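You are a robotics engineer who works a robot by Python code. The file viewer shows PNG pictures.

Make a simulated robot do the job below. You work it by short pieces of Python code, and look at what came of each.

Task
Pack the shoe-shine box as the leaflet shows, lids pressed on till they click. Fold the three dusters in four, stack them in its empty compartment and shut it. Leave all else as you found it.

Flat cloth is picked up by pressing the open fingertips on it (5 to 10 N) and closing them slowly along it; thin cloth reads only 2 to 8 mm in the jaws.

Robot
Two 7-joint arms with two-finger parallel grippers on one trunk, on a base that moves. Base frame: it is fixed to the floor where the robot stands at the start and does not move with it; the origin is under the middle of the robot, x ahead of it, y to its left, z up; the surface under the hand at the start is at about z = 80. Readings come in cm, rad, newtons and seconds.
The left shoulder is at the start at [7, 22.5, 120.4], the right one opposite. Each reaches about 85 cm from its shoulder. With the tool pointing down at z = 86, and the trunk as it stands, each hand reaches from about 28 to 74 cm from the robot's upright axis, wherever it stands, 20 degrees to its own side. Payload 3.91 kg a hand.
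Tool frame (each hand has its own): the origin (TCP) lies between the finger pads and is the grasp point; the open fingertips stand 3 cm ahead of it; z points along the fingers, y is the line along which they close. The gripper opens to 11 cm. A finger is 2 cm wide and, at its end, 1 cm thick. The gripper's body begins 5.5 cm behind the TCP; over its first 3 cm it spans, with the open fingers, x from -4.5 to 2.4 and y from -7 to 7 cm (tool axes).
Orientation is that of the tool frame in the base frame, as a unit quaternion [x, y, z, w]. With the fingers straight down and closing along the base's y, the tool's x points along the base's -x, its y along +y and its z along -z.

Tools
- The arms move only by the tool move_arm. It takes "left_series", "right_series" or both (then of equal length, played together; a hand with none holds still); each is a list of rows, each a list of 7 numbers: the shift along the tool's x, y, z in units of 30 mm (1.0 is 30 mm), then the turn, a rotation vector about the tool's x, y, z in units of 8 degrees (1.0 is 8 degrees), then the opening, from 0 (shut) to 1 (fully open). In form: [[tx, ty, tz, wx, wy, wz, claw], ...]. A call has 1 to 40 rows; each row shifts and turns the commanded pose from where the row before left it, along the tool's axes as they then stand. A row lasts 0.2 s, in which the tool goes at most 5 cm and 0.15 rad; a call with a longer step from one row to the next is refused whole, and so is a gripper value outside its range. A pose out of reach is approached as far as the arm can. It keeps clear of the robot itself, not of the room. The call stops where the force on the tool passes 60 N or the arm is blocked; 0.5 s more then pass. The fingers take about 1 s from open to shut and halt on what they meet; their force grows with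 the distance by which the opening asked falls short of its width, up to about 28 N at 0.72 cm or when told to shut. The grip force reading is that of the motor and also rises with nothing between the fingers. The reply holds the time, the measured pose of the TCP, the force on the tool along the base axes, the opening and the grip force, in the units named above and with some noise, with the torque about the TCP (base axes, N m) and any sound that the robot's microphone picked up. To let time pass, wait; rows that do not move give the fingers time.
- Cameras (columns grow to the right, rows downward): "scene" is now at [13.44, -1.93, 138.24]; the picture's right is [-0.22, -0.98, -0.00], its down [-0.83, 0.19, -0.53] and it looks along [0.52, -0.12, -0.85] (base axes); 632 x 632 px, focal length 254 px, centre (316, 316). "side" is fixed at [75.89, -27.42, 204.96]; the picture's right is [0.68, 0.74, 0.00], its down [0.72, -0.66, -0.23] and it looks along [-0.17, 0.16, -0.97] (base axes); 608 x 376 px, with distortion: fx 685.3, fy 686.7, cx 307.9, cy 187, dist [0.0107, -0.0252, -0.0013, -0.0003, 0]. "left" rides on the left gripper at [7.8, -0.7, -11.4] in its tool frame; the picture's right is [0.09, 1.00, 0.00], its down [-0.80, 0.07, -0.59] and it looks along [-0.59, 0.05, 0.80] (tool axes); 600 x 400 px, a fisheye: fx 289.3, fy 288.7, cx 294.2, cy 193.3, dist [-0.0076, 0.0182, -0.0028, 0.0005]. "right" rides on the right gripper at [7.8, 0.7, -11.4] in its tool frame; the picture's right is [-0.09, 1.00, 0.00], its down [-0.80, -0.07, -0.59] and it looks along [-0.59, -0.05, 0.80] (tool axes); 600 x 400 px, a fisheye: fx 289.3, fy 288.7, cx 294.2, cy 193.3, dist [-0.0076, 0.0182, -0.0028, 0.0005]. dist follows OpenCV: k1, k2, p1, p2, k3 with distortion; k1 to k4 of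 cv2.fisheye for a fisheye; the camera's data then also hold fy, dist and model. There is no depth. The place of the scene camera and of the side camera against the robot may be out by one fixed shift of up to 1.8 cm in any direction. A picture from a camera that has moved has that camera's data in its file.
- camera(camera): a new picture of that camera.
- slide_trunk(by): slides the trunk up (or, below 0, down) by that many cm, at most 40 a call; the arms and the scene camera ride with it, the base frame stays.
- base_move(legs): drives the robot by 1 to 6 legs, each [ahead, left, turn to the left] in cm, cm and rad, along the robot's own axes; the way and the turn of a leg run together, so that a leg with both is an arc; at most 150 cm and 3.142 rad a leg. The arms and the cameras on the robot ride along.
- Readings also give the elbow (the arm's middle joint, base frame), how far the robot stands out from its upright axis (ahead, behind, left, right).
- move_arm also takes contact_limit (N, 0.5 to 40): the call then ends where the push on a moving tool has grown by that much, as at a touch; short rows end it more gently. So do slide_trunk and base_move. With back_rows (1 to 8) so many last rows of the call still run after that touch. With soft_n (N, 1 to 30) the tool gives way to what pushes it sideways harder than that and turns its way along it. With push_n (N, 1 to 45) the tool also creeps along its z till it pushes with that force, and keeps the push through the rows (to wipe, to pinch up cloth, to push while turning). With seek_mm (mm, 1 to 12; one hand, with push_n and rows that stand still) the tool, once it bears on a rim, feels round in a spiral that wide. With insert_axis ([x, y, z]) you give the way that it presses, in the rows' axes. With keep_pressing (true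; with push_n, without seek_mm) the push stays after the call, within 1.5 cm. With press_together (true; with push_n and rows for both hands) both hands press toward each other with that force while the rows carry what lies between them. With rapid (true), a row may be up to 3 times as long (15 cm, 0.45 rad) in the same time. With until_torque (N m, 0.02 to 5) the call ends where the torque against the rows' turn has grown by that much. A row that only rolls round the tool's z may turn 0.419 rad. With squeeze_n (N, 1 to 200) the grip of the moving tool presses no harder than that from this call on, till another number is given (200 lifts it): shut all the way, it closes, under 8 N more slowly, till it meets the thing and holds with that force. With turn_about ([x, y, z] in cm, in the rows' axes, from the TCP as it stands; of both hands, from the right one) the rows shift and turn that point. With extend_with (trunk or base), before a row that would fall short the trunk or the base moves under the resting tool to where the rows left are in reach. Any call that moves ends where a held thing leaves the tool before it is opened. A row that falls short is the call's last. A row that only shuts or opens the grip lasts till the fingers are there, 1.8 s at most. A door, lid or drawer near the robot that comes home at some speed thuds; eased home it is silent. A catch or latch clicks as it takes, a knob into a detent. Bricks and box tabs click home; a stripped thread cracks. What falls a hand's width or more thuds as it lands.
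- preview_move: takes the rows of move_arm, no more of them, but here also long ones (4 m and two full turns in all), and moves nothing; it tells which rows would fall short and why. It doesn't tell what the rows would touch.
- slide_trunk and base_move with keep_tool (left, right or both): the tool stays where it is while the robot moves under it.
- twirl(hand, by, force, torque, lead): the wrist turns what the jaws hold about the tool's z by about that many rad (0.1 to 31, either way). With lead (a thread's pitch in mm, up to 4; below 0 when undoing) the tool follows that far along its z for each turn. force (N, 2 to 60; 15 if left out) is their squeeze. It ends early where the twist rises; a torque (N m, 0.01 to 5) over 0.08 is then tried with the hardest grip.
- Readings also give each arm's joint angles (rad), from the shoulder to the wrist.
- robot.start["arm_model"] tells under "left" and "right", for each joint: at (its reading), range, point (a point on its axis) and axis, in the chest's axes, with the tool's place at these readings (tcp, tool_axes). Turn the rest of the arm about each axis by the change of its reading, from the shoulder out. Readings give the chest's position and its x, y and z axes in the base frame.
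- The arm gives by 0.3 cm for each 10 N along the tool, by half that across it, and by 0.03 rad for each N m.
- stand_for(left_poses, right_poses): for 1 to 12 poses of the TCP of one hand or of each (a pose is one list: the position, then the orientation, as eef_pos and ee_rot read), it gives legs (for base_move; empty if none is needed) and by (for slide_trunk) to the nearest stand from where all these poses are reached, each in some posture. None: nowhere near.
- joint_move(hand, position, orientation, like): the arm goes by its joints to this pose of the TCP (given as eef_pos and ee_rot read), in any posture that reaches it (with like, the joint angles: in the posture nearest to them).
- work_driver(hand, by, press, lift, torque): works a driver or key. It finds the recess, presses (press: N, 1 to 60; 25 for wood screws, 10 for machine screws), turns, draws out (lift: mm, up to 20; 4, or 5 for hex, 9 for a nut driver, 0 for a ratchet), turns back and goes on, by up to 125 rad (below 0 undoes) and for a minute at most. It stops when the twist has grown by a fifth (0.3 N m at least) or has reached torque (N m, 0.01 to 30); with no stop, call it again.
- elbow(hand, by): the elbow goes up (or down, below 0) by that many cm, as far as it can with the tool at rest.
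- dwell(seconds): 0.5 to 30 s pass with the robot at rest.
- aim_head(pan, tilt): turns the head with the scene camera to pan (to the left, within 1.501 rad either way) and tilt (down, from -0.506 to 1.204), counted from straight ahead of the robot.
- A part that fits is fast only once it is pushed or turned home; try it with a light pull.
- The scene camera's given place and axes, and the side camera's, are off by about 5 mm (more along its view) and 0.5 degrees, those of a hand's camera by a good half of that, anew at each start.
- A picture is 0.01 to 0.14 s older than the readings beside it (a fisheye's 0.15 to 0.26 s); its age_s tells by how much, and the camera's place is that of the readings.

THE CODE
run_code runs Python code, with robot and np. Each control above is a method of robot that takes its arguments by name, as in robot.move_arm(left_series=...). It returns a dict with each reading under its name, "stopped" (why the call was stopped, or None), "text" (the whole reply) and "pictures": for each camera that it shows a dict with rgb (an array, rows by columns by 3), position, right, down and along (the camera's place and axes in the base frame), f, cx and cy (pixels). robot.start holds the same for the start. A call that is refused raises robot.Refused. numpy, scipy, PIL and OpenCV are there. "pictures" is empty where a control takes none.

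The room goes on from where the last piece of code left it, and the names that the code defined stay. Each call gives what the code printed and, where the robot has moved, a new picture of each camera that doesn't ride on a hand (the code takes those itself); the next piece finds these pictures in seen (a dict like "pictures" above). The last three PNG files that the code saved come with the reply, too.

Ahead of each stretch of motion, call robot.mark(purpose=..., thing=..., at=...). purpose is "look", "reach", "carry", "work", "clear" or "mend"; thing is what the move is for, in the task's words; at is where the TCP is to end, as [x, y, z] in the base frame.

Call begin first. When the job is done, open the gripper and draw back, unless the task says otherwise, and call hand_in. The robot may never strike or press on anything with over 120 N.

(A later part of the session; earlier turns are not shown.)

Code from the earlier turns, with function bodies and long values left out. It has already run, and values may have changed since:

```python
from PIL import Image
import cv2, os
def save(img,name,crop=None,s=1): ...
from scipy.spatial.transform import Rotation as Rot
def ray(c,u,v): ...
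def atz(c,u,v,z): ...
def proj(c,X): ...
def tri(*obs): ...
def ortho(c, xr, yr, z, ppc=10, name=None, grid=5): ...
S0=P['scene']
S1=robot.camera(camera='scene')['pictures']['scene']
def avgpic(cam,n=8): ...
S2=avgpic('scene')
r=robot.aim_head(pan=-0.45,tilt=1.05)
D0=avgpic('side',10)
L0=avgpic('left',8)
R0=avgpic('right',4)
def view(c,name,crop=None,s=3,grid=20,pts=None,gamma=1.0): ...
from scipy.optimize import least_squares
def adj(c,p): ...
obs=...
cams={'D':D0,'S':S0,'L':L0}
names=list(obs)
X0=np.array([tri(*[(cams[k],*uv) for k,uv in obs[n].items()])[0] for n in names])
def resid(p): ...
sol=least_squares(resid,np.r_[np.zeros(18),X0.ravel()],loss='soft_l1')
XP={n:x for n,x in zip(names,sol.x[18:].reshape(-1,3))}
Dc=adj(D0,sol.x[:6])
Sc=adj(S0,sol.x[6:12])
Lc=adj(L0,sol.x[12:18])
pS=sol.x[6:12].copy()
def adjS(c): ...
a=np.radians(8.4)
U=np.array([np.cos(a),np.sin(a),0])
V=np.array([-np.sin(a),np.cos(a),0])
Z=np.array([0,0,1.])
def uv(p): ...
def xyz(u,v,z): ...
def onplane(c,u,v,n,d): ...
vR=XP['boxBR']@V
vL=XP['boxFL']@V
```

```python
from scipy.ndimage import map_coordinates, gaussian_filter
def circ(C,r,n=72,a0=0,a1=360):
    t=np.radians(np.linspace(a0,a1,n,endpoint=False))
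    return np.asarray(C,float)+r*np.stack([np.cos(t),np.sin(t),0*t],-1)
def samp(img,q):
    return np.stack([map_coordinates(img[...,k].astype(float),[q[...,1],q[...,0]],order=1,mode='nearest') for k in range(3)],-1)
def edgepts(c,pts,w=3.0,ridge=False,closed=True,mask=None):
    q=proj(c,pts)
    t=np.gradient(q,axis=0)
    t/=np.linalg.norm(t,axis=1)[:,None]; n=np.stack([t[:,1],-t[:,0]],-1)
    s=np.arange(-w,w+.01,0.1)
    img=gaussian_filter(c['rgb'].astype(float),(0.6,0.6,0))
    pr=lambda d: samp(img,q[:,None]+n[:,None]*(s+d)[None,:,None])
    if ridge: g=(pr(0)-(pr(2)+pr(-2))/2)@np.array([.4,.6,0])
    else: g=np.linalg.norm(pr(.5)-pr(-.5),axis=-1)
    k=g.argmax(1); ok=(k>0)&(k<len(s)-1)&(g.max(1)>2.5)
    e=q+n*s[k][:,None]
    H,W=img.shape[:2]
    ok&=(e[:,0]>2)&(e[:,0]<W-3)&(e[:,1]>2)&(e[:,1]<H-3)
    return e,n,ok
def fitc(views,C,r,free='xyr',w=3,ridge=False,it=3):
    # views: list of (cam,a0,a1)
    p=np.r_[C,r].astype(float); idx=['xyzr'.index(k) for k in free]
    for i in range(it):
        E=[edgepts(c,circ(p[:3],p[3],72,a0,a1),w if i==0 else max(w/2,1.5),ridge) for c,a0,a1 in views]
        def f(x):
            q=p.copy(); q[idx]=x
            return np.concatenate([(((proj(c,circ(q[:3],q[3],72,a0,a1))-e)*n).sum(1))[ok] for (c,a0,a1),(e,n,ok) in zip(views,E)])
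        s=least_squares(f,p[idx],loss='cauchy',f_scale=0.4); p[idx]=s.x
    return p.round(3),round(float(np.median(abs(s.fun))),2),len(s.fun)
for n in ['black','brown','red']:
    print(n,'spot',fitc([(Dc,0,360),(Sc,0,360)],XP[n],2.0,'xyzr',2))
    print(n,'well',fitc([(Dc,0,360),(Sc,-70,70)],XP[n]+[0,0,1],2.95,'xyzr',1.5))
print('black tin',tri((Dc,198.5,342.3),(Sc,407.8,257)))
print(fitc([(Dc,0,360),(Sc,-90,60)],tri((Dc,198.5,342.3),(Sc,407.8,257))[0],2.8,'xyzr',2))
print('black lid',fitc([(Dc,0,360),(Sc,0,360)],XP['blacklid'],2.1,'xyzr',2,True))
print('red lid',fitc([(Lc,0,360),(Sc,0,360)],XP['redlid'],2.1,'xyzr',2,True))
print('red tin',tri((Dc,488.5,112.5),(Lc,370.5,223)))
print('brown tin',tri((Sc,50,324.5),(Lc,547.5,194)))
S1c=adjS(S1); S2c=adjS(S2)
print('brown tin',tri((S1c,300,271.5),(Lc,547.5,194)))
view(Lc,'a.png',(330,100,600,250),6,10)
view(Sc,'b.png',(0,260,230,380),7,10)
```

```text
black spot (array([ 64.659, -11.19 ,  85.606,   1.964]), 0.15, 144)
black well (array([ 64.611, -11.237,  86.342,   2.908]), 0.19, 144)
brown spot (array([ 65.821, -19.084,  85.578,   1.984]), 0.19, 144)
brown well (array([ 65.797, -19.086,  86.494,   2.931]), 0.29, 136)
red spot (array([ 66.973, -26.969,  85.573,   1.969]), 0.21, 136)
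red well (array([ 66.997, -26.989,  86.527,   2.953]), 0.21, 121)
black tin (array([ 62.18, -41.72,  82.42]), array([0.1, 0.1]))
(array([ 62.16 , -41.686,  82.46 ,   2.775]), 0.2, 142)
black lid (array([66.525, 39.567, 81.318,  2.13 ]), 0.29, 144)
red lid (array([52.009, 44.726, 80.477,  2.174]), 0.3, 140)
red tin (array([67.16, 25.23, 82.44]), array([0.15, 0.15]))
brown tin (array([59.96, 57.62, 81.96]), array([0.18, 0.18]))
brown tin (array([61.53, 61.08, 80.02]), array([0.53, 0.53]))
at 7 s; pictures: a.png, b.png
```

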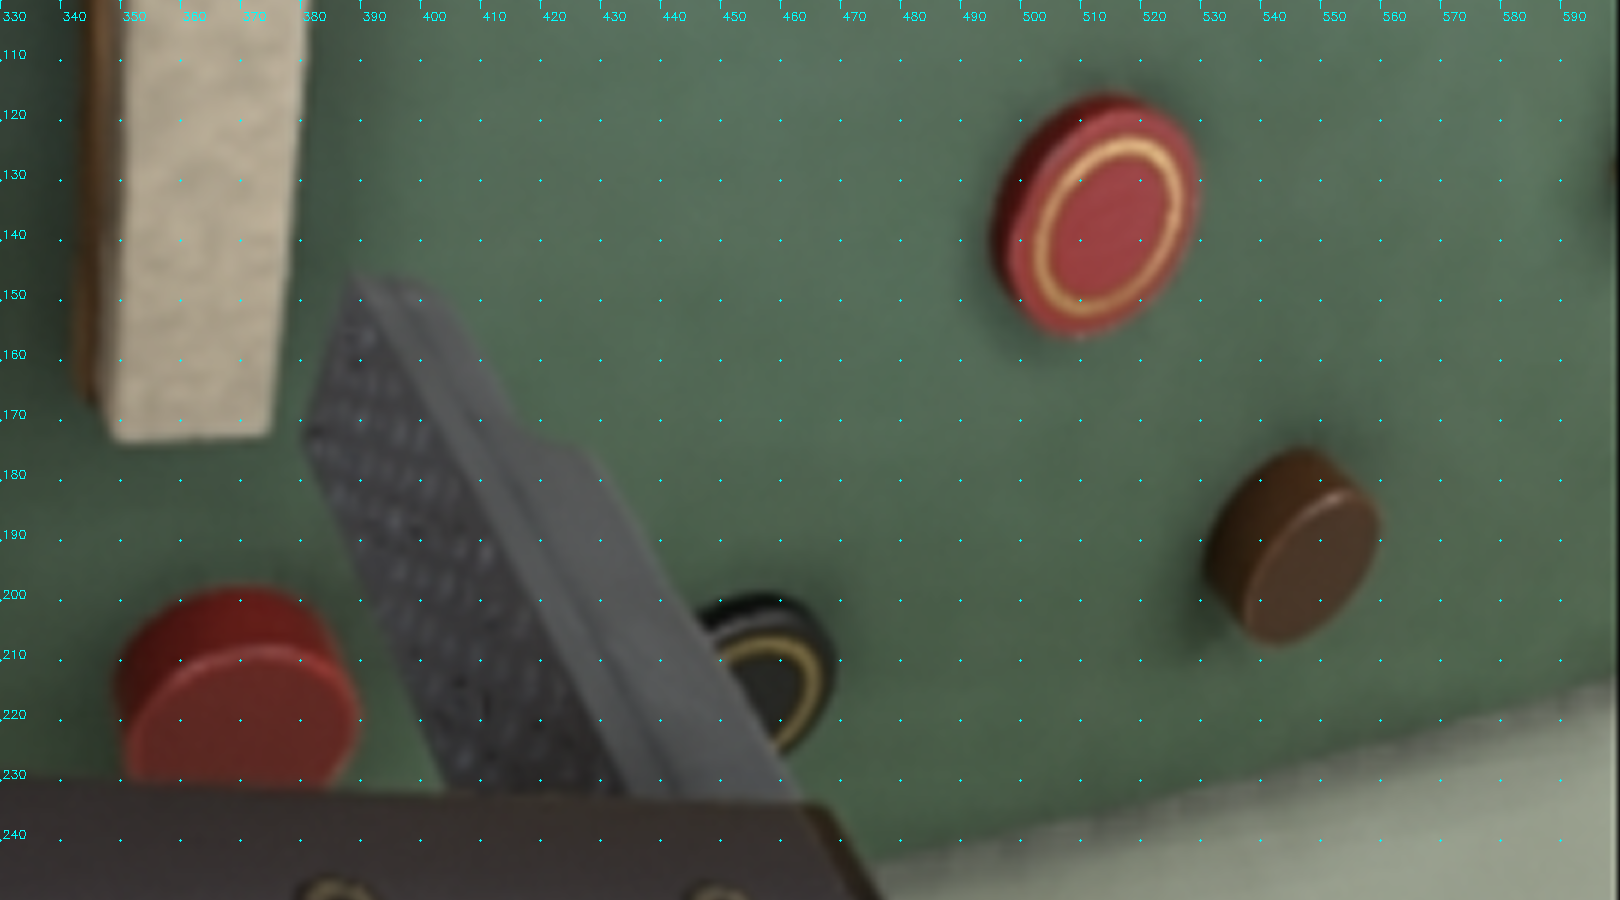

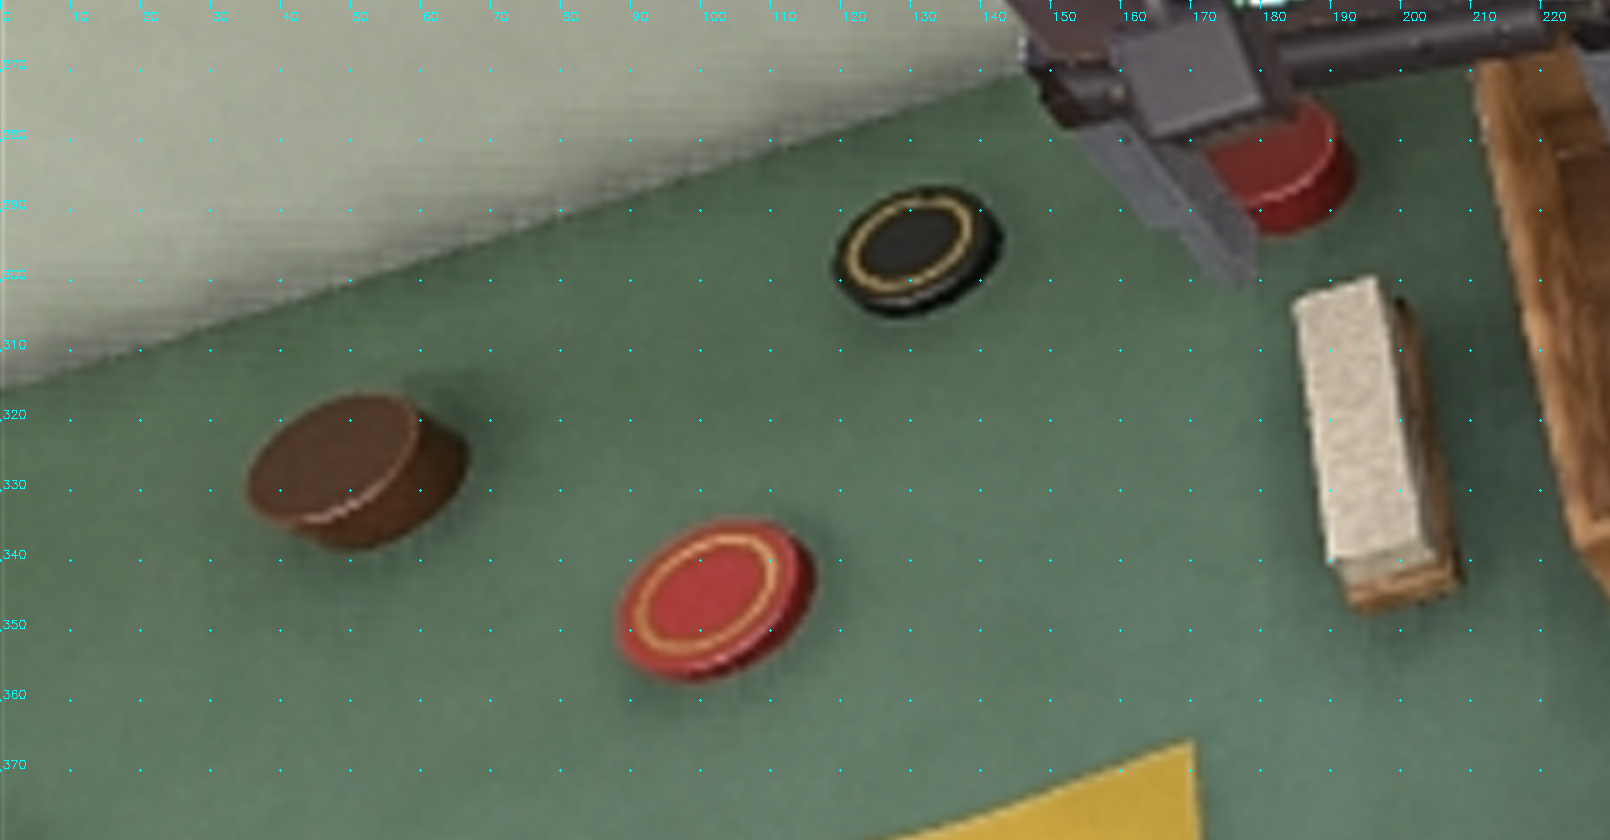

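```python
from scipy.spatial.transform import Slerp
from scipy.interpolate import CubicSpline, PchipInterpolator
R00=np.diag([-1.,1,-1])
def ori(yaw=0,tilt=0,roll=0):
    return Rot.from_euler('z',yaw,degrees=True).as_matrix()@Rot.from_euler('y',-tilt,degrees=True).as_matrix()@Rot.from_euler('x',roll,degrees=True).as_matrix()@R00
ST={}
def upd(r):
    for k,v in r.items():
        if k not in('pictures','text'): ST[k]=v
    return r
upd(r)
GR={'left':1.0,'right':1.0}
def pose(h): return np.array(ST[h+'_eef_pos'],float),Rot.from_quat(ST[h+'_ee_rot']).as_matrix()
def tip(h):
    p,Rm=pose(h); return p+3*Rm[:,2]
def tcp_of(t,Rm): return np.asarray(t,float)-3*Rm[:,2]
def dense(h,wps,start=None,blend=3.0):
    # wps: (tip position, R or None, opening cm or None); returns a dense path with rounded corners
    p0,R0_=start if start is not None else pose(h)
    T=[p0+3*R0_[:,2]];Rs=[R0_];G=[GR[h]]
    for w in wps:
        T.append(np.asarray(w[0],float)); Rs.append(w[1] if len(w)>1 and w[1] is not None else Rs[-1]); G.append(w[2]/11 if len(w)>2 and w[2] is not None else G[-1])
    T=np.array(T); RR=Rot.from_matrix(np.array(Rs))
    d=np.linalg.norm(np.diff(T,axis=0),axis=1); an=(RR[:-1].inv()*RR[1:]).magnitude()
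    seg=np.maximum(np.maximum(d,an*32),1e-3); s=np.r_[0,np.cumsum(seg)]
    ss=np.linspace(0,s[-1],600)
    Pp=np.stack([np.interp(ss,s,T[:,k]) for k in range(3)],-1)
    for i in range(1,len(T)-1):
        b=min(blend,seg[i-1]/2,seg[i]/2)
        A=T[i]+(T[i-1]-T[i])*b/seg[i-1]; B=T[i]+(T[i+1]-T[i])*b/seg[i]
        m=abs(ss-s[i])<b; t=((ss[m]-s[i]+b)/(2*b))[:,None]
        Pp[m]=(1-t)**2*A+2*t*(1-t)*T[i]+t**2*B
    return s,ss,Pp,Slerp(s,RR),np.array(G),(p0,R0_)
def nrows(D,v): return int(np.ceil(D[0][-1]/v+ min(2.0,np.sqrt(D[0][-1])*0.6)))
def torows(D,n,ease=(True,True)):
    s,ss,Pp,sl,G,(p,Rm)=D
    w=np.ones(n)
    ramp=[0.35,0.7]
    for i,q in enumerate(ramp):
        if i<n:
            if ease[0]: w[i]=min(w[i],q)
            if ease[1]: w[n-1-i]=min(w[n-1-i],q)
    sk=np.clip(np.cumsum(w)/w.sum()*s[-1],0,s[-1])
    rows=[]
    for x in sk:
        Rn=sl(x).as_matrix(); t=np.array([np.interp(x,ss,Pp[:,k]) for k in range(3)]); pn=t-3*Rn[:,2]
        rows.append(list(Rm.T@(pn-p)/3)+list(np.degrees(Rot.from_matrix(Rm.T@Rn).as_rotvec())/8)+[float(np.clip(np.interp(x,s,G),0,1))])
        p,Rm=pn,Rn
    return [[float(x) for x in r] for r in rows]
def okrows(rows):
    a=np.array(rows); return np.linalg.norm(a[:,:3],axis=1).max()*3<4.9 and np.radians(np.linalg.norm(a[:,3:6],axis=1).max()*8)<0.147
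def plan(left=None,right=None,v=4.0,blend=3.0,ease=(True,True),n=None):
    Ds={h:dense(h,w,blend=blend) for h,w in (('left',left),('right',right)) if w is not None}
    n=n or max(nrows(D,v) for D in Ds.values())
    while True:
        out={h+'_series':torows(D,n,ease) for h,D in Ds.items()}
        if all(okrows(x) for x in out.values()): return out
        n+=1
def brief(r,hs=('left','right')):
    for h in hs:
        p,Rm=pose(h)
        print(h,'tip',tip(h).round(2),'z',Rm[:,2].round(3),'F',r[h+'_wrist_force'],'M',r[h+'_moment'],'w',r[h+'_gripper_width'],'g',r[h+'_finger_force'],'elb',r[h+'_elbow'])
    known=('t:','left_','right_','trunk travel','robot x','stands out','chest','head pan')
    ex=[l for l in r['text'].split('\n') if not l.startswith(known)]
    print('t',r['t'],'stopped',r['stopped'],ex)
def run(rows,quiet=False,**kw):
    n=len(next(iter(rows.values())))
    for i in range(0,n,40):
        r=upd(robot.move_arm(**{k:v[i:i+40] for k,v in rows.items()},**kw))
        for k,v in rows.items(): GR[k[:-7]]=v[min(i+40,n)-1][6]
        if r['stopped']: break
    if not quiet or r['stopped']: brief(r,[k[:-7] for k in rows])
    return r
def go(left=None,right=None,v=4.0,blend=3.0,ease=(True,True),n=None,hold=0,quiet=False,**kw):
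    rows=plan(left,right,v,blend,ease,n)
    for k in rows: rows[k]+= [[0,0,0,0,0,0,rows[k][-1][6]]]*hold
    return run(rows,quiet,**kw)
def prev(left=None,right=None,v=4.0):
    rows=plan(left,right,v)
    r=robot.preview_move(**{k:x[:40] for k,x in rows.items()}); print(len(next(iter(rows.values()))),r['text']); return r
def grip(h,cm,n=1,**kw):
    return run({h+'_series':[[0,0,0,0,0,0,cm/11]]*n},**kw)
WELL={'black':xyz(62.32,-20.47,85.57),'brown':xyz(62.32,-28.47,85.57),'red':xyz(62.32,-36.47,85.57)}
print(WELL)
TIN={'black':np.array([62.16,-41.69,82.45]),'red':np.array([67.16,25.23,82.45]),'brown':np.array([59.7,57.2,82.45])}
Rw=ori(8.4,12)
r=prev(right=[(tip('right')+[5,0,1],None,None),(TIN['black']+[0,0,8],Rw,8),(TIN['black']+[0,0,-1],Rw),(TIN['black']+[0,0,12],Rw),(WELL['black']+[0,0,9],Rw),(WELL['black']+[0,0,1.4],Rw)])
print(r.keys())
for t in (12,20):
    Rl=ori(8.4,t)
    r=prev(left=[(TIN['red']+[0,0,10],Rl,8),(TIN['red']+[0,0,-1],Rl)])
p,Rm=np.array(robot.start['left_eef_pos']),Rot.from_quat(robot.start['left_ee_rot']).as_matrix()
view(L0,'a.png',(100,100,480,280),4,20,pts=[p+Rm@np.array([x,y,z]) for x in(-1,1) for y in(-6.5,-5.5,5.5,6.5) for z in (3,0)])
```

```text
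{'black': array([ 64.64177138, -11.14651032,  85.57      ]), 'brown': array([ 65.81043561, -19.06068898,  85.57      ]), 'red': array([ 66.97909984, -26.97486764,  85.57      ])}
22 right hand would fall short: row 16, 17, 18, 19, 20, 21, 22 (row 16: joint 1, 2 at its end (1 is at the shoulder); short by 2.0 cm and 0.0 rad; another posture of the arm reaches the last pose; with extend_with the robot looks for a place from which the rows are in reach)
dict_keys(['stopped', 'text', 'right hand would fall short', 'pictures'])
11 every row is in reach
11 every row is in reach
at 7 s; pictures: scene, side, a.png
```

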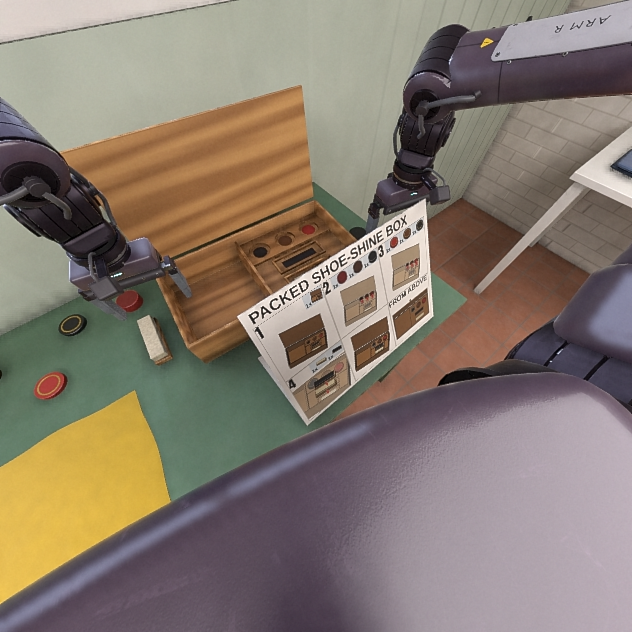

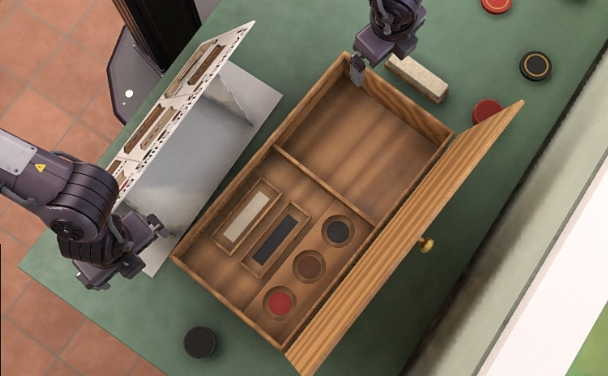

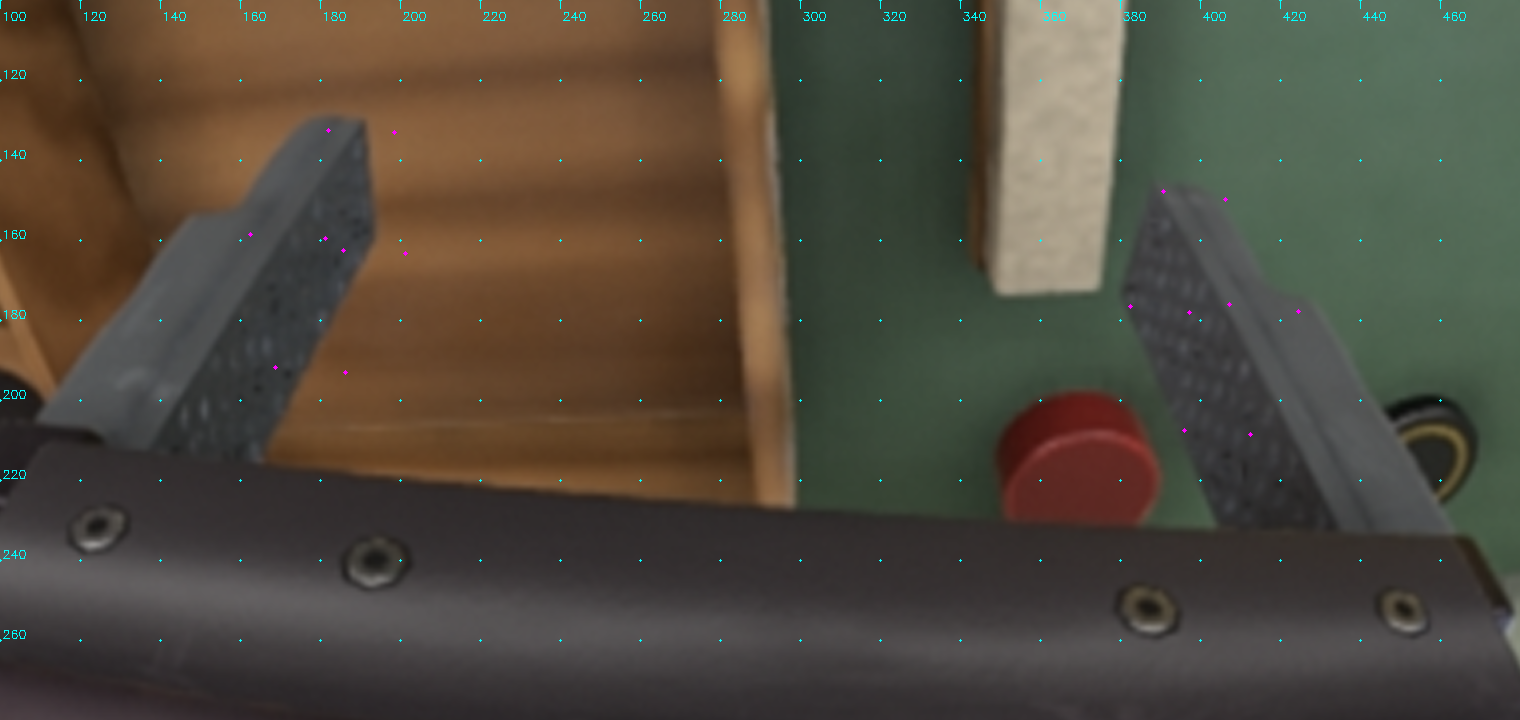

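```python
AM=robot.start['arm_model']
def fk(h,q):
    m=AM[h]; Rm=np.eye(3); t=np.zeros(3); pts=[];axs=[]
    for i in range(7):
        p=np.array(m['point'][i]); a=np.array(m['axis'][i]); a=a/np.linalg.norm(a)
        pts.append(Rm@p+t); axs.append(Rm@a)
        Ri=Rot.from_rotvec(a*(q[i]-m['at'][i])).as_matrix()
        t=t+Rm@(p-Ri@p); Rm=Rm@Ri
    return Rm@np.array(m['tcp'])+t, Rm@np.array(m['tool_axes']).T, np.array(pts), np.array(axs)
def chest(stand=None):
    if stand is None: return np.array(ST['chest position']),np.array(ST['chest axes']).T
    x,y,hd,z=stand; Rm=Rot.from_euler('z',hd,degrees=True).as_matrix()
    return np.array([x,y,z])+Rm@np.array([0.28,-0.08,0]),Rm
def fkw(h,q,stand=None):
    c,Rc=chest(stand); p,Rm,pts,_=fk(h,q)
    return c+Rc@p,Rc@Rm,c+pts@Rc.T
def ik(h,tipp,Rt,q0,stand=None,w=0.3,margin=0.06):
    c,Rc=chest(stand); pt=Rc.T@(tcp_of(tipp,Rt)-c); Rl=Rc.T@Rt
    rg=np.array(AM[h]['range']); lo=rg[:,0]+margin; hi=rg[:,1]-margin; lo[3]=0.3
    q0=np.clip(q0,lo+1e-3,hi-1e-3)
    def f(q):
        p,Rm,_,_=fk(h,q)
        return np.r_[p-pt,30*Rot.from_matrix(Rl.T@Rm).as_rotvec(),w*(q-q0)]
    s=least_squares(f,q0,bounds=(lo,hi))
    return s.x,float(np.linalg.norm(s.fun[:6]))
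qR=np.array(ST['right_joint angles']); qL=np.array(ST['left_joint angles'])
print(fkw('right',qR)[0],fkw('left',qL)[0])
np.set_printoptions(precision=2,suppress=True,linewidth=160)
for name,t,Rt in [('above',TIN['black']+[0,0,12],Rw),('tin',TIN['black']+[0,0,-1],Rw),('well',WELL['black']+[0,0,1.4],Rw)]:
    for q0 in (qR,np.array([2.0,0.5,-2.0,1.2,-1.3,0.3,2.7])):
        q,e=ik('right',t,Rt,q0); print(name,q,round(e,2),fkw('right',q)[2][3])
q1,_=ik('right',np.array([58,-48,100.]),Rw,qR)
q2,_=ik('right',TIN['black']+[0,0,14],Rw,np.array([2.0,0.5,-2.0,1.2,-1.3,0.3,2.7]))
print(q1,q2)
for s in np.linspace(0,1,11):
    p,Rm,pts=fkw('right',q1+(q2-q1)*s); print(p,Rm[:,2],pts[3])
print(robot.stand_for(right_poses=[list(tcp_of(t,Rw))+list(Rot.from_matrix(Rw).as_quat()) for t in (TIN['black']+[0,0,-1],WELL['black']+[0,0,1.4])])['text'])
```

```text
[ 46.90173264 -39.11954224  99.1861874 ] [49.31160695 13.20043693 99.93925713]
above [-0.99  2.43  0.51  1.23 -0.84  0.54  1.99] 0.01 [ 27.51 -41.37 131.73]
above [ 2.01  0.81 -2.31  1.15 -1.08  0.4   1.81] 0.0 [ 27.35 -43.14 128.43]
tin [-1.09  2.51  0.2   1.34 -0.34  0.43  2.28] 3.12 [ 29.54 -40.   129.91]
tin [ 1.73  0.76 -2.35  1.07 -0.8   0.35  1.89] 0.0 [ 29.67 -42.13 122.67]
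well [-1.09  2.51  0.82  1.7  -0.74  0.13  2.49] 11.14 [ 29.83 -39.15 130.73]
well [ 1.75  0.24 -2.13  1.11 -1.02  0.23  2.37] 0.0 [ 36.25 -27.98 124.77]
[-0.77  2.31  0.39  1.27 -0.96  0.6   1.82] [ 2.04  0.8  -2.31  1.15 -1.13  0.41  1.79]
[ 57.38 -48.09 102.93] [ 0.21  0.03 -0.98] [ 22.85 -44.09 134.1 ]
[ 51.38 -59.2  105.66] [ 0.27 -0.03 -0.96] [ 16.71 -47.27 134.44]
[ 44.71 -65.76 103.86] [ 0.3  -0.01 -0.95] [ 11.52 -49.77 132.27]
[ 40.12 -67.53  98.59] [ 0.32  0.07 -0.94] [  8.25 -51.49 128.31]
[ 38.97 -65.04  92.13] [ 0.33  0.18 -0.93] [  7.45 -52.4  123.65]
[ 41.04 -59.54  86.79] [ 0.31  0.31 -0.9 ] [  9.14 -52.48 119.47]
[ 45.09 -52.68  83.96] [ 0.27  0.41 -0.87] [ 12.79 -51.79 116.84]
[ 49.74 -46.23  83.98] [ 0.2   0.44 -0.88] [ 17.5  -50.41 116.49]
[ 54.2  -41.72  86.57] [ 0.15  0.39 -0.91] [ 22.16 -48.41 118.66]
[ 58.22 -40.14  91.57] [ 0.15  0.25 -0.96] [ 25.67 -45.92 123.12]
[ 61.54 -41.78  99.38] [ 0.21  0.03 -0.98] [ 27.15 -43.02 129.21]
legs: [[7.5, 0.0, 0.0]]
by: 0.0
at 7 s; pictures: scene, side
```

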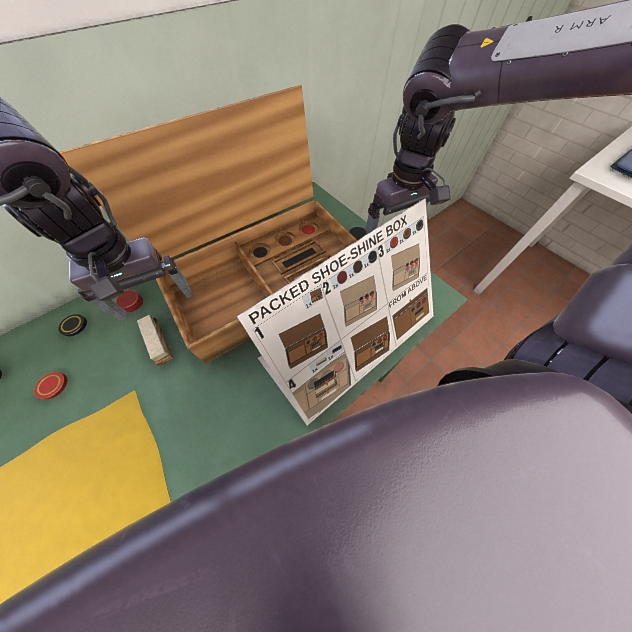

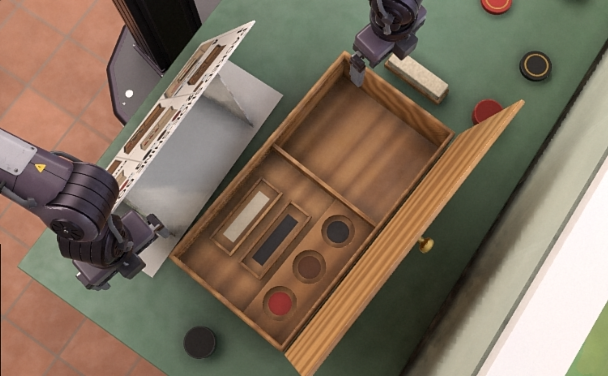

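```python
def track(h,q,wps,stand=None,start=None,n=10,w=0.3):
    # follow straight segments with minimal joint change
    p,Rm,_=fkw(h,q,stand); t=p+3*Rm[:,2]; out=[]
    for (t2,R2) in wps:
        sl=Slerp([0,1],Rot.from_matrix([Rm,R2]))
        for s in np.linspace(0,1,n+1)[1:]:
            q,e=ik(h,t+(t2-t)*s,sl(s).as_matrix(),q,stand,w)
        out.append((q,e)); t,Rm=t2,R2
    return out
qstd=np.array([2.0,0.5,-2.0,1.2,-1.3,0.3,2.4])
for A,tA,B,tB in [((50,-62,106),10,(58,-58,104),12),((46,-66,106),10,(52,-62,102),12),((45,-70,104),10,(52,-66,100),12),((52,-50,116),20,(60,-48,114),20),((52,-64,104),20,(60,-58,100),20)]:
    A=np.array(A,float);B=np.array(B,float)
    q1,e1=track('right',qR,[(A,ori(0,tA))])[0]
    best=[]
    for j1 in (0.6,1.0,1.4,1.8,2.2):
        q2,e2=ik('right',B,ori(8.4,tB),np.array([j1,1.0,-j1-0.2,1.4,-1.2,0.3,1.8]))
        ps=np.array([fkw('right',q1+(q2-q1)*s)[0] for s in np.linspace(0,1,15)])
        print(A,q1,round(e1,1),'|',q2,round(e2,1),'sink',round(min(ps[0,2],ps[-1,2])-ps[:,2].min(),1),'min x',ps[:,0].min().round(1),'y',ps[:,1].min().round(1),ps[:,1].max().round(1))
```

```text
[ 50. -62. 106.] [-0.61  2.24  0.17  1.   -1.19  0.76  1.49] 0.0 | [ 2.04  0.79 -2.38  0.55 -1.41  0.65  1.16] 0.0 sink 23.4 min x 28.9 y -74.7 -56.5
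[ 50. -62. 106.] [-0.61  2.24  0.17  1.   -1.19  0.76  1.49] 0.0 | [ 2.04  0.79 -2.38  0.55 -1.41  0.65  1.16] 0.0 sink 23.4 min x 28.9 y -74.7 -56.5
[ 50. -62. 106.] [-0.61  2.24  0.17  1.   -1.19  0.76  1.49] 0.0 | [ 2.04  0.79 -2.38  0.54 -1.41  0.65  1.16] 0.0 sink 23.4 min x 28.9 y -74.7 -56.5
[ 50. -62. 106.] [-0.61  2.24  0.17  1.   -1.19  0.76  1.49] 0.0 | [ 2.1   0.79 -2.51  0.63 -1.33  0.73  1.24] 0.0 sink 23.8 min x 29.1 y -74.2 -55.6
[ 50. -62. 106.] [-0.61  2.24  0.17  1.   -1.19  0.76  1.49] 0.0 | [ 2.1   0.79 -2.51  0.63 -1.33  0.73  1.24] 0.0 sink 23.8 min x 29.1 y -74.2 -55.6
[ 46. -66. 106.] [-0.53  2.17  0.08  0.96 -1.24  0.77  1.34] 0.0 | [ 2.18  1.05 -2.36  0.8  -1.41  0.47  1.13] 0.0 sink 17.2 min x 28.5 y -74.8 -60.2
[ 46. -66. 106.] [-0.53  2.17  0.08  0.96 -1.24  0.77  1.34] 0.0 | [ 2.18  1.05 -2.36  0.8  -1.41  0.47  1.13] 0.0 sink 17.2 min x 28.5 y -74.8 -60.2
[ 46. -66. 106.] [-0.53  2.17  0.08  0.96 -1.24  0.77  1.34] 0.0 | [ 2.18  1.05 -2.36  0.8  -1.41  0.47  1.13] 0.0 sink 17.2 min x 28.5 y -74.8 -60.2
[ 46. -66. 106.] [-0.53  2.17  0.08  0.96 -1.24  0.77  1.34] 0.0 | [ 2.18  1.05 -2.36  0.8  -1.41  0.47  1.13] 0.0 sink 17.2 min x 28.5 y -74.8 -60.2
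[ 46. -66. 106.] [-0.53  2.17  0.08  0.96 -1.24  0.77  1.34] 0.0 | [ 2.25  1.03 -2.51  0.84 -1.34  0.55  1.19] 0.0 sink 18.2 min x 28.5 y -74.6 -59.3
[ 45. -70. 104.] [-0.67  2.18  0.02  0.8  -1.13  0.9   1.3 ] 0.0 | [ 1.93  0.91 -2.36  0.39 -1.41  0.67  0.92] 0.1 sink 20.2 min x 22.4 y -79.6 -65.0
[ 45. -70. 104.] [-0.67  2.18  0.02  0.8  -1.13  0.9   1.3 ] 0.0 | [ 1.95  0.91 -2.38  0.41 -1.39  0.69  0.94] 0.1 sink 20.2 min x 22.5 y -79.5 -64.8
[ 45. -70. 104.] [-0.67  2.18  0.02  0.8  -1.13  0.9   1.3 ] 0.0 | [ 2.01  0.93 -2.48  0.5  -1.33  0.73  1.02] 0.0 sink 20.4 min x 22.7 y -79.3 -64.3
[ 45. -70. 104.] [-0.67  2.18  0.02  0.8  -1.13  0.9   1.3 ] 0.0 | [ 2.02  0.93 -2.51  0.52 -1.31  0.74  1.03] 0.0 sink 20.4 min x 22.8 y -79.2 -64.1
[ 45. -70. 104.] [-0.67  2.18  0.02  0.8  -1.13  0.9   1.3 ] 0.0 | [ 2.02  0.93 -2.51  0.52 -1.31  0.73  1.04] 0.0 sink 20.4 min x 22.8 y -79.2 -64.1
[ 52. -50. 116.] [-0.26  2.19  0.38  1.4  -1.33  0.54  1.77] 0.0 | [ 2.38  0.86 -2.3   1.02 -1.41  0.49  1.51] 0.0 sink 18.1 min x 41.6 y -62.0 -45.0
[ 52. -50. 116.] [-0.26  2.19  0.38  1.4  -1.33  0.54  1.77] 0.0 | [ 2.38  0.86 -2.31  1.02 -1.41  0.49  1.51] 0.0 sink 18.1 min x 41.6 y -62.0 -45.0
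[ 52. -50. 116.] [-0.26  2.19  0.38  1.4  -1.33  0.54  1.77] 0.0 | [ 2.38  0.86 -2.31  1.02 -1.41  0.49  1.51] 0.0 sink 18.1 min x 41.6 y -62.0 -45.0
[ 52. -50. 116.] [-0.26  2.19  0.38  1.4  -1.33  0.54  1.77] 0.0 | [ 2.38  0.86 -2.31  1.02 -1.41  0.49  1.51] 0.0 sink 18.1 min x 41.6 y -62.0 -45.0
[ 52. -50. 116.] [-0.26  2.19  0.38  1.4  -1.33  0.54  1.77] 0.0 | [ 2.42  0.84 -2.4   1.04 -1.35  0.55  1.55] 0.0 sink 18.7 min x 41.7 y -61.6 -44.1
[ 52. -64. 104.] [-0.54  2.08  0.22  1.07 -1.04  0.61  1.52] 0.0 | [ 1.76  1.   -1.63  0.64 -1.41  0.15  1.09] 0.0 sink 13.2 min x 37.2 y -75.0 -58.1
[ 52. -64. 104.] [-0.54  2.08  0.22  1.07 -1.04  0.61  1.52] 0.0 | [ 1.77  1.   -1.64  0.64 -1.41  0.15  1.09] 0.0 sink 13.2 min x 37.2 y -75.0 -58.1
[ 52. -64. 104.] [-0.54  2.08  0.22  1.07 -1.04  0.61  1.52] 0.0 | [ 1.86  1.   -1.87  0.7  -1.33  0.29  1.17] 0.0 sink 14.4 min x 36.9 y -74.4 -58.1
[ 52. -64. 104.] [-0.54  2.08  0.22  1.07 -1.04  0.61  1.52] 0.0 | [ 2.02  0.99 -2.22  0.8  -1.19  0.47  1.31] 0.0 sink 16.2 min x 36.7 y -73.4 -57.1
[ 52. -64. 104.] [-0.54  2.08  0.22  1.07 -1.04  0.61  1.52] 0.0 | [ 2.15  0.96 -2.51  0.89 -1.03  0.61  1.46] 0.0 sink 17.9 min x 36.9 y -72.9 -55.1
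at 7 s; pictures: none, as the robot has not moved
```

```python
Rl=ori(8.4,18)
wr=[(np.array([52,-41,98.]),ori(0,0),None),(np.array([55,-51,113.]),ori(4,18),8)]
wl=[(TIN['red']+[-4.5,-0.7,9],Rl,8)]
prev(left=wl,right=wr)
for st in [(0,0,-40,120.4),(0,0,-45,120.4),(2,-4,-40,120.4),(2,-4,-45,116)]:
    print(st)
    for name,t,Rt in [('redwell',WELL['red']+[0,0,1.5],ori(8.4,18)),('redwell hi',WELL['red']+[0,0,8],ori(8.4,18)),('blackwell',WELL['black']+[0,0,1.5],ori(8.4,18)),('redtin',TIN['red']-[0,0,1],ori(8.4,18)),('browntin',TIN['brown']-[0,0,1],ori(45,18)),('blid',np.array([66.5,39.5,80.5]),ori(30,18)),('light slot',xyz(48,-28.5,87),ori(-81.6,0)),('dark slot',xyz(54.7,-28.5,87),ori(-81.6,0)),('light',np.array([54,20,81.]),ori(10,0))]:
        q,e=ik('left',t,Rt,np.array([1.9,0.5,-2.0,1.3,-1.2,0.3,2.0]),st,w=0.1); print('  ',name,q,round(e,2),fkw('left',q,st)[2][3])
```

```text
8 every row is in reach
(0, 0, -40, 120.4)
   redwell [ 1.59  0.18 -1.94  0.67 -1.29 -0.01  2.94] 0.0 [ 44.89  -3.47 120.39]
   redwell hi [ 1.71  0.2  -1.94  0.72 -1.39  0.04  2.94] 0.0 [ 44.97  -2.95 123.98]
   blackwell [ 1.44  0.86 -1.55  1.44 -1.41 -0.37  2.94] 1.7 [ 49.48  15.85 117.67]
   redtin [ 1.72  1.79 -2.05  1.64 -1.   -0.26  2.23] 0.0 [ 35.36  38.53 118.79]
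   browntin [ 1.6   2.05 -1.99  1.11 -0.95 -0.02  2.16] 0.0 [ 27.9   41.82 119.13]
   blid [ 1.67  1.9  -2.03  1.41 -0.98 -0.19  2.3 ] 0.0 [ 32.39  40.12 118.68]
   light slot [ 1.82  0.5  -2.1   1.5  -1.18  0.25  1.83] 0.0 [ 48.31   5.76 126.21]
   dark slot [ 1.81  0.49 -2.17  1.28 -1.17  0.34  1.64] 0.0 [ 48.25   5.34 125.95]
   light [ 1.71  1.82 -2.02  1.9  -1.28 -0.14  2.51] 0.0 [ 34.44  39.07 118.74]
(0, 0, -45, 120.4)
   redwell [ 1.54  0.4  -1.73  0.83 -1.37 -0.21  2.94] 0.0 [ 47.75  -1.99 119.29]
   redwell hi [ 1.71  0.37 -1.89  0.82 -1.41 -0.02  2.94] 1.09 [ 47.24  -2.61 123.89]
   blackwell [ 1.38  1.02 -1.49  1.53 -1.41 -0.38  2.94] 2.16 [ 50.19  16.37 117.38]
   redtin [ 1.66  1.93 -1.99  1.67 -1.   -0.25  2.19] 0.0 [ 34.81  37.68 118.72]
   browntin [ 1.57  2.15 -2.    1.08 -0.92  0.03  2.14] 0.0 [ 28.66  40.15 119.47]
   blid [ 1.62  2.02 -1.99  1.41 -0.96 -0.17  2.26] 0.0 [ 32.29  38.88 118.93]
   light slot [ 1.84  0.65 -2.12  1.6  -1.19  0.21  1.86] 0.0 [ 49.75   5.83 126.25]
   dark slot [ 1.84  0.64 -2.18  1.39 -1.18  0.29  1.67] 0.0 [ 49.76   5.72 126.07]
   light [ 1.65  1.97 -1.96  1.93 -1.28 -0.14  2.47] 0.0 [ 33.71  38.24 118.83]
(2, -4, -40, 120.4)
   redwell [ 1.49  0.42 -1.62  0.96 -1.41 -0.32  2.94] 0.69 [ 49.88  -1.26 118.18]
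   redwell hi [ 1.71  0.38 -1.85  0.95 -1.41 -0.04  2.94] 2.37 [ 49.4   -2.17 123.98]
   blackwell [ 1.37  1.02 -1.49  1.62 -1.41 -0.39  2.94] 2.38 [ 50.53  16.77 117.2 ]
   redtin [ 1.67  1.91 -2.    1.67 -0.98 -0.24  2.13] 0.0 [ 34.05  36.28 118.71]
   browntin [ 1.6   2.06 -2.02  1.   -0.92  0.07  2.07] 0.0 [ 29.57  37.91 119.15]
   blid [ 1.64  1.98 -2.    1.4  -0.95 -0.15  2.21] 0.0 [ 32.06  37.1  118.85]
   light slot [ 1.85  0.63 -2.1   1.7  -1.19  0.18  1.89] 0.0 [ 50.96   5.75 126.5 ]
   dark slot [ 1.85  0.64 -2.16  1.5  -1.17  0.25  1.69] 0.0 [ 51.     5.91 126.39]
   light [ 1.64  1.96 -1.97  1.94 -1.28 -0.14  2.4 ] 0.0 [ 32.59  36.9  118.86]
(2, -4, -45, 116)
   redwell [ 1.64  0.57 -1.76  1.06 -1.41 -0.15  2.94] 3.04 [ 51.58  -1.21 117.48]
   redwell hi [ 1.89  0.49 -2.04  1.04 -1.41  0.14  2.94] 3.96 [ 50.13  -2.49 123.8 ]
   blackwell [ 1.65  1.2  -1.72  1.73 -1.41 -0.25  2.94] 3.77 [ 50.95  17.53 116.77]
   redtin [ 1.66  2.09 -1.82  1.73 -1.14 -0.24  2.1 ] 0.0 [ 32.49  35.55 114.29]
   browntin [ 1.5   2.2  -1.86  1.   -1.01  0.08  2.01] 0.0 [ 29.43  36.47 116.42]
   blid [ 1.59  2.15 -1.82  1.43 -1.08 -0.16  2.15] 0.0 [ 30.84  36.1  115.08]
   light slot [ 1.96  0.8  -2.09  1.82 -1.29  0.21  1.91] 0.0 [ 51.81   6.67 123.67]
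   dark slot [ 1.97  0.81 -2.14  1.61 -1.28  0.26  1.7 ] 0.0 [ 51.85   7.01 123.53]
   light [ 1.59  2.15 -1.77  2.01 -1.41 -0.09  2.39] 0.0 [ 30.93  36.08 115.3 ]
at 7 s; pictures: scene, side
```

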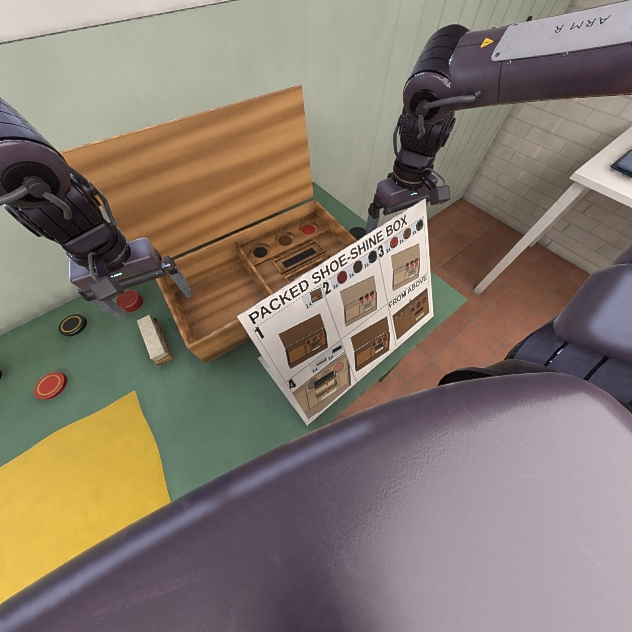

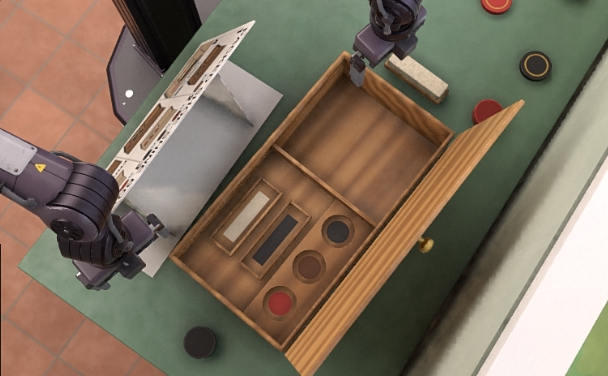

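```python
NT=np.array([0.977,0.213,0]); ET=np.array([-0.213,0.977,0])
def best(h,t,yaws,tilt,st,q0=np.array([1.9,0.7,-2.0,1.3,-1.2,0.2,2.3])):
    es=[ik(h,t,ori(y,tilt),q0,st,w=0.05,margin=0.12) for y in yaws]
    i=int(np.argmin([e for q,e in es])); return es[i][1],es[i][0]
for tilt in (12,):
  for z in (120.4,125):
    for hd in (-25,-35,-45):
        for s in (0,-6):
            p=ET*s+NT*1.5; st=(p[0],p[1],hd,z); out=[]
            for name,t,ys in [('rw',WELL['red']+[0,0,1.5],[-8]),('rwh',WELL['red']+[0,0,8],[-8]),('kw',WELL['black']+[0,0,2],[-8]),('kwh',WELL['black']+[0,0,8],[-8]),('rt',TIN['red']-[0,0,1],[10]),('bt',TIN['brown']-[0,0,1],[45]),('kl',np.array([66.5,39.5,80.5]),[25])]:
                e,q=best('left',t,ys,tilt,st); out.append('%s %.1f(%.1f)'%(name,e,q[3]))
            print(tilt,z,hd,s,' '.join(out))
```

```text
12 120.4 -25 0 rw 1.8(0.4) rwh 1.6(0.4) kw 0.0(1.2) kwh 0.0(1.3) rt 0.0(1.5) bt 0.0(1.1) kl 0.0(1.3)
12 120.4 -25 -6 rw 0.0(0.7) rwh 0.0(0.7) kw 0.0(1.5) kwh 0.0(1.5) rt 0.0(1.5) bt 0.0(0.8) kl 0.0(1.2)
12 120.4 -35 0 rw 0.0(0.6) rwh 0.0(0.6) kw 0.0(1.5) kwh 0.0(1.5) rt 0.0(1.6) bt 0.0(1.0) kl 0.0(1.3)
12 120.4 -35 -6 rw 0.0(1.0) rwh 0.0(1.1) kw 0.0(1.7) kwh 0.0(1.7) rt 0.0(1.6) bt 0.0(0.8) kl 0.0(1.2)
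12 120.4 -45 0 rw 0.0(1.0) rwh 0.0(1.0) kw 0.0(1.6) kwh 0.0(1.7) rt 0.0(1.6) bt 0.0(1.0) kl 0.0(1.4)
12 120.4 -45 -6 rw 0.0(1.3) rwh 0.0(1.3) kw 0.0(1.8) kwh 0.0(1.8) rt 0.0(1.6) bt 0.0(0.7) kl 0.0(1.2)
12 125 -25 0 rw 2.3(0.4) rwh 1.7(0.4) kw 0.0(1.2) kwh 0.0(1.2) rt 0.0(1.4) bt 0.0(1.0) kl 0.0(1.2)
12 125 -25 -6 rw 0.0(0.6) rwh 0.0(0.7) kw 0.0(1.4) kwh 0.0(1.5) rt 0.0(1.4) bt 0.0(0.8) kl 0.0(1.2)
12 125 -35 0 rw 0.0(0.5) rwh 0.0(0.6) kw 0.0(1.4) kwh 0.0(1.5) rt 0.0(1.5) bt 0.0(1.0) kl 0.0(1.3)
12 125 -35 -6 rw 0.0(1.0) rwh 0.0(1.0) kw 0.0(1.6) kwh 0.0(1.7) rt 0.0(1.5) bt 0.0(0.8) kl 0.0(1.2)
12 125 -45 0 rw 0.0(0.9) rwh 0.0(1.0) kw 0.0(1.6) kwh 0.0(1.6) rt 0.0(1.6) bt 0.0(0.9) kl 0.0(1.3)
12 125 -45 -6 rw 0.0(1.2) rwh 0.0(1.3) kw 0.0(1.8) kwh 0.0(1.8) rt 0.0(1.5) bt 0.1(0.3) kl 0.0(1.2)
at 7 s; pictures: none, as the robot has not moved
```

```python
Rl=ori(4,12)
wl=[(TIN['red']+[-3.5,-0.3,7.5],Rl,8)]
robot.mark(purpose='reach',thing='black polish tin (right hand) and red polish tin (left hand)',at=list(tcp_of(wr[-1][0],wr[-1][1])))
r=go(left=wl,right=wr,v=3.0)
print(r['right_joint angles'],r['left_joint angles'])
def hand(h,n=4):
    c=avgpic(h,n); c['pose']=pose(h); c['h']=h; return c
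L1=hand('left'); R1=hand('right')
view(L1,'a.png',None,2,0); view(R1,'b.png',None,2,0)
```

```text
left tip [63.52 24.98 90.07] z [ 0.21  0.01 -0.98] F [-0.3, -0.8, -0.2] M [0.13, 0.08, 0.06] w 8.09 g 0.0 elb [32.3, 37.4, 126.8]
right tip [ 54.87 -50.86 113.18] z [ 0.31  0.02 -0.95] F [-0.8, 1.5, -0.3] M [-0.11, -0.04, -0.21] w 7.91 g 0.1 elb [16.3, -45.4, 137.6]
t 10.8 stopped None ["left joints allow a turn about the tool's z of: [5.585, -0.698]", "right joints allow a turn about the tool's z of: [1.396, -5.061]"]
[-0.396, 2.253, 0.346, 1.3, -1.22, 0.627, 1.705] [1.857, 0.576, -2.133, 1.297, -1.091, 0.185, 2.388]
at 11 s; pictures: scene, side, a.png, b.png
```

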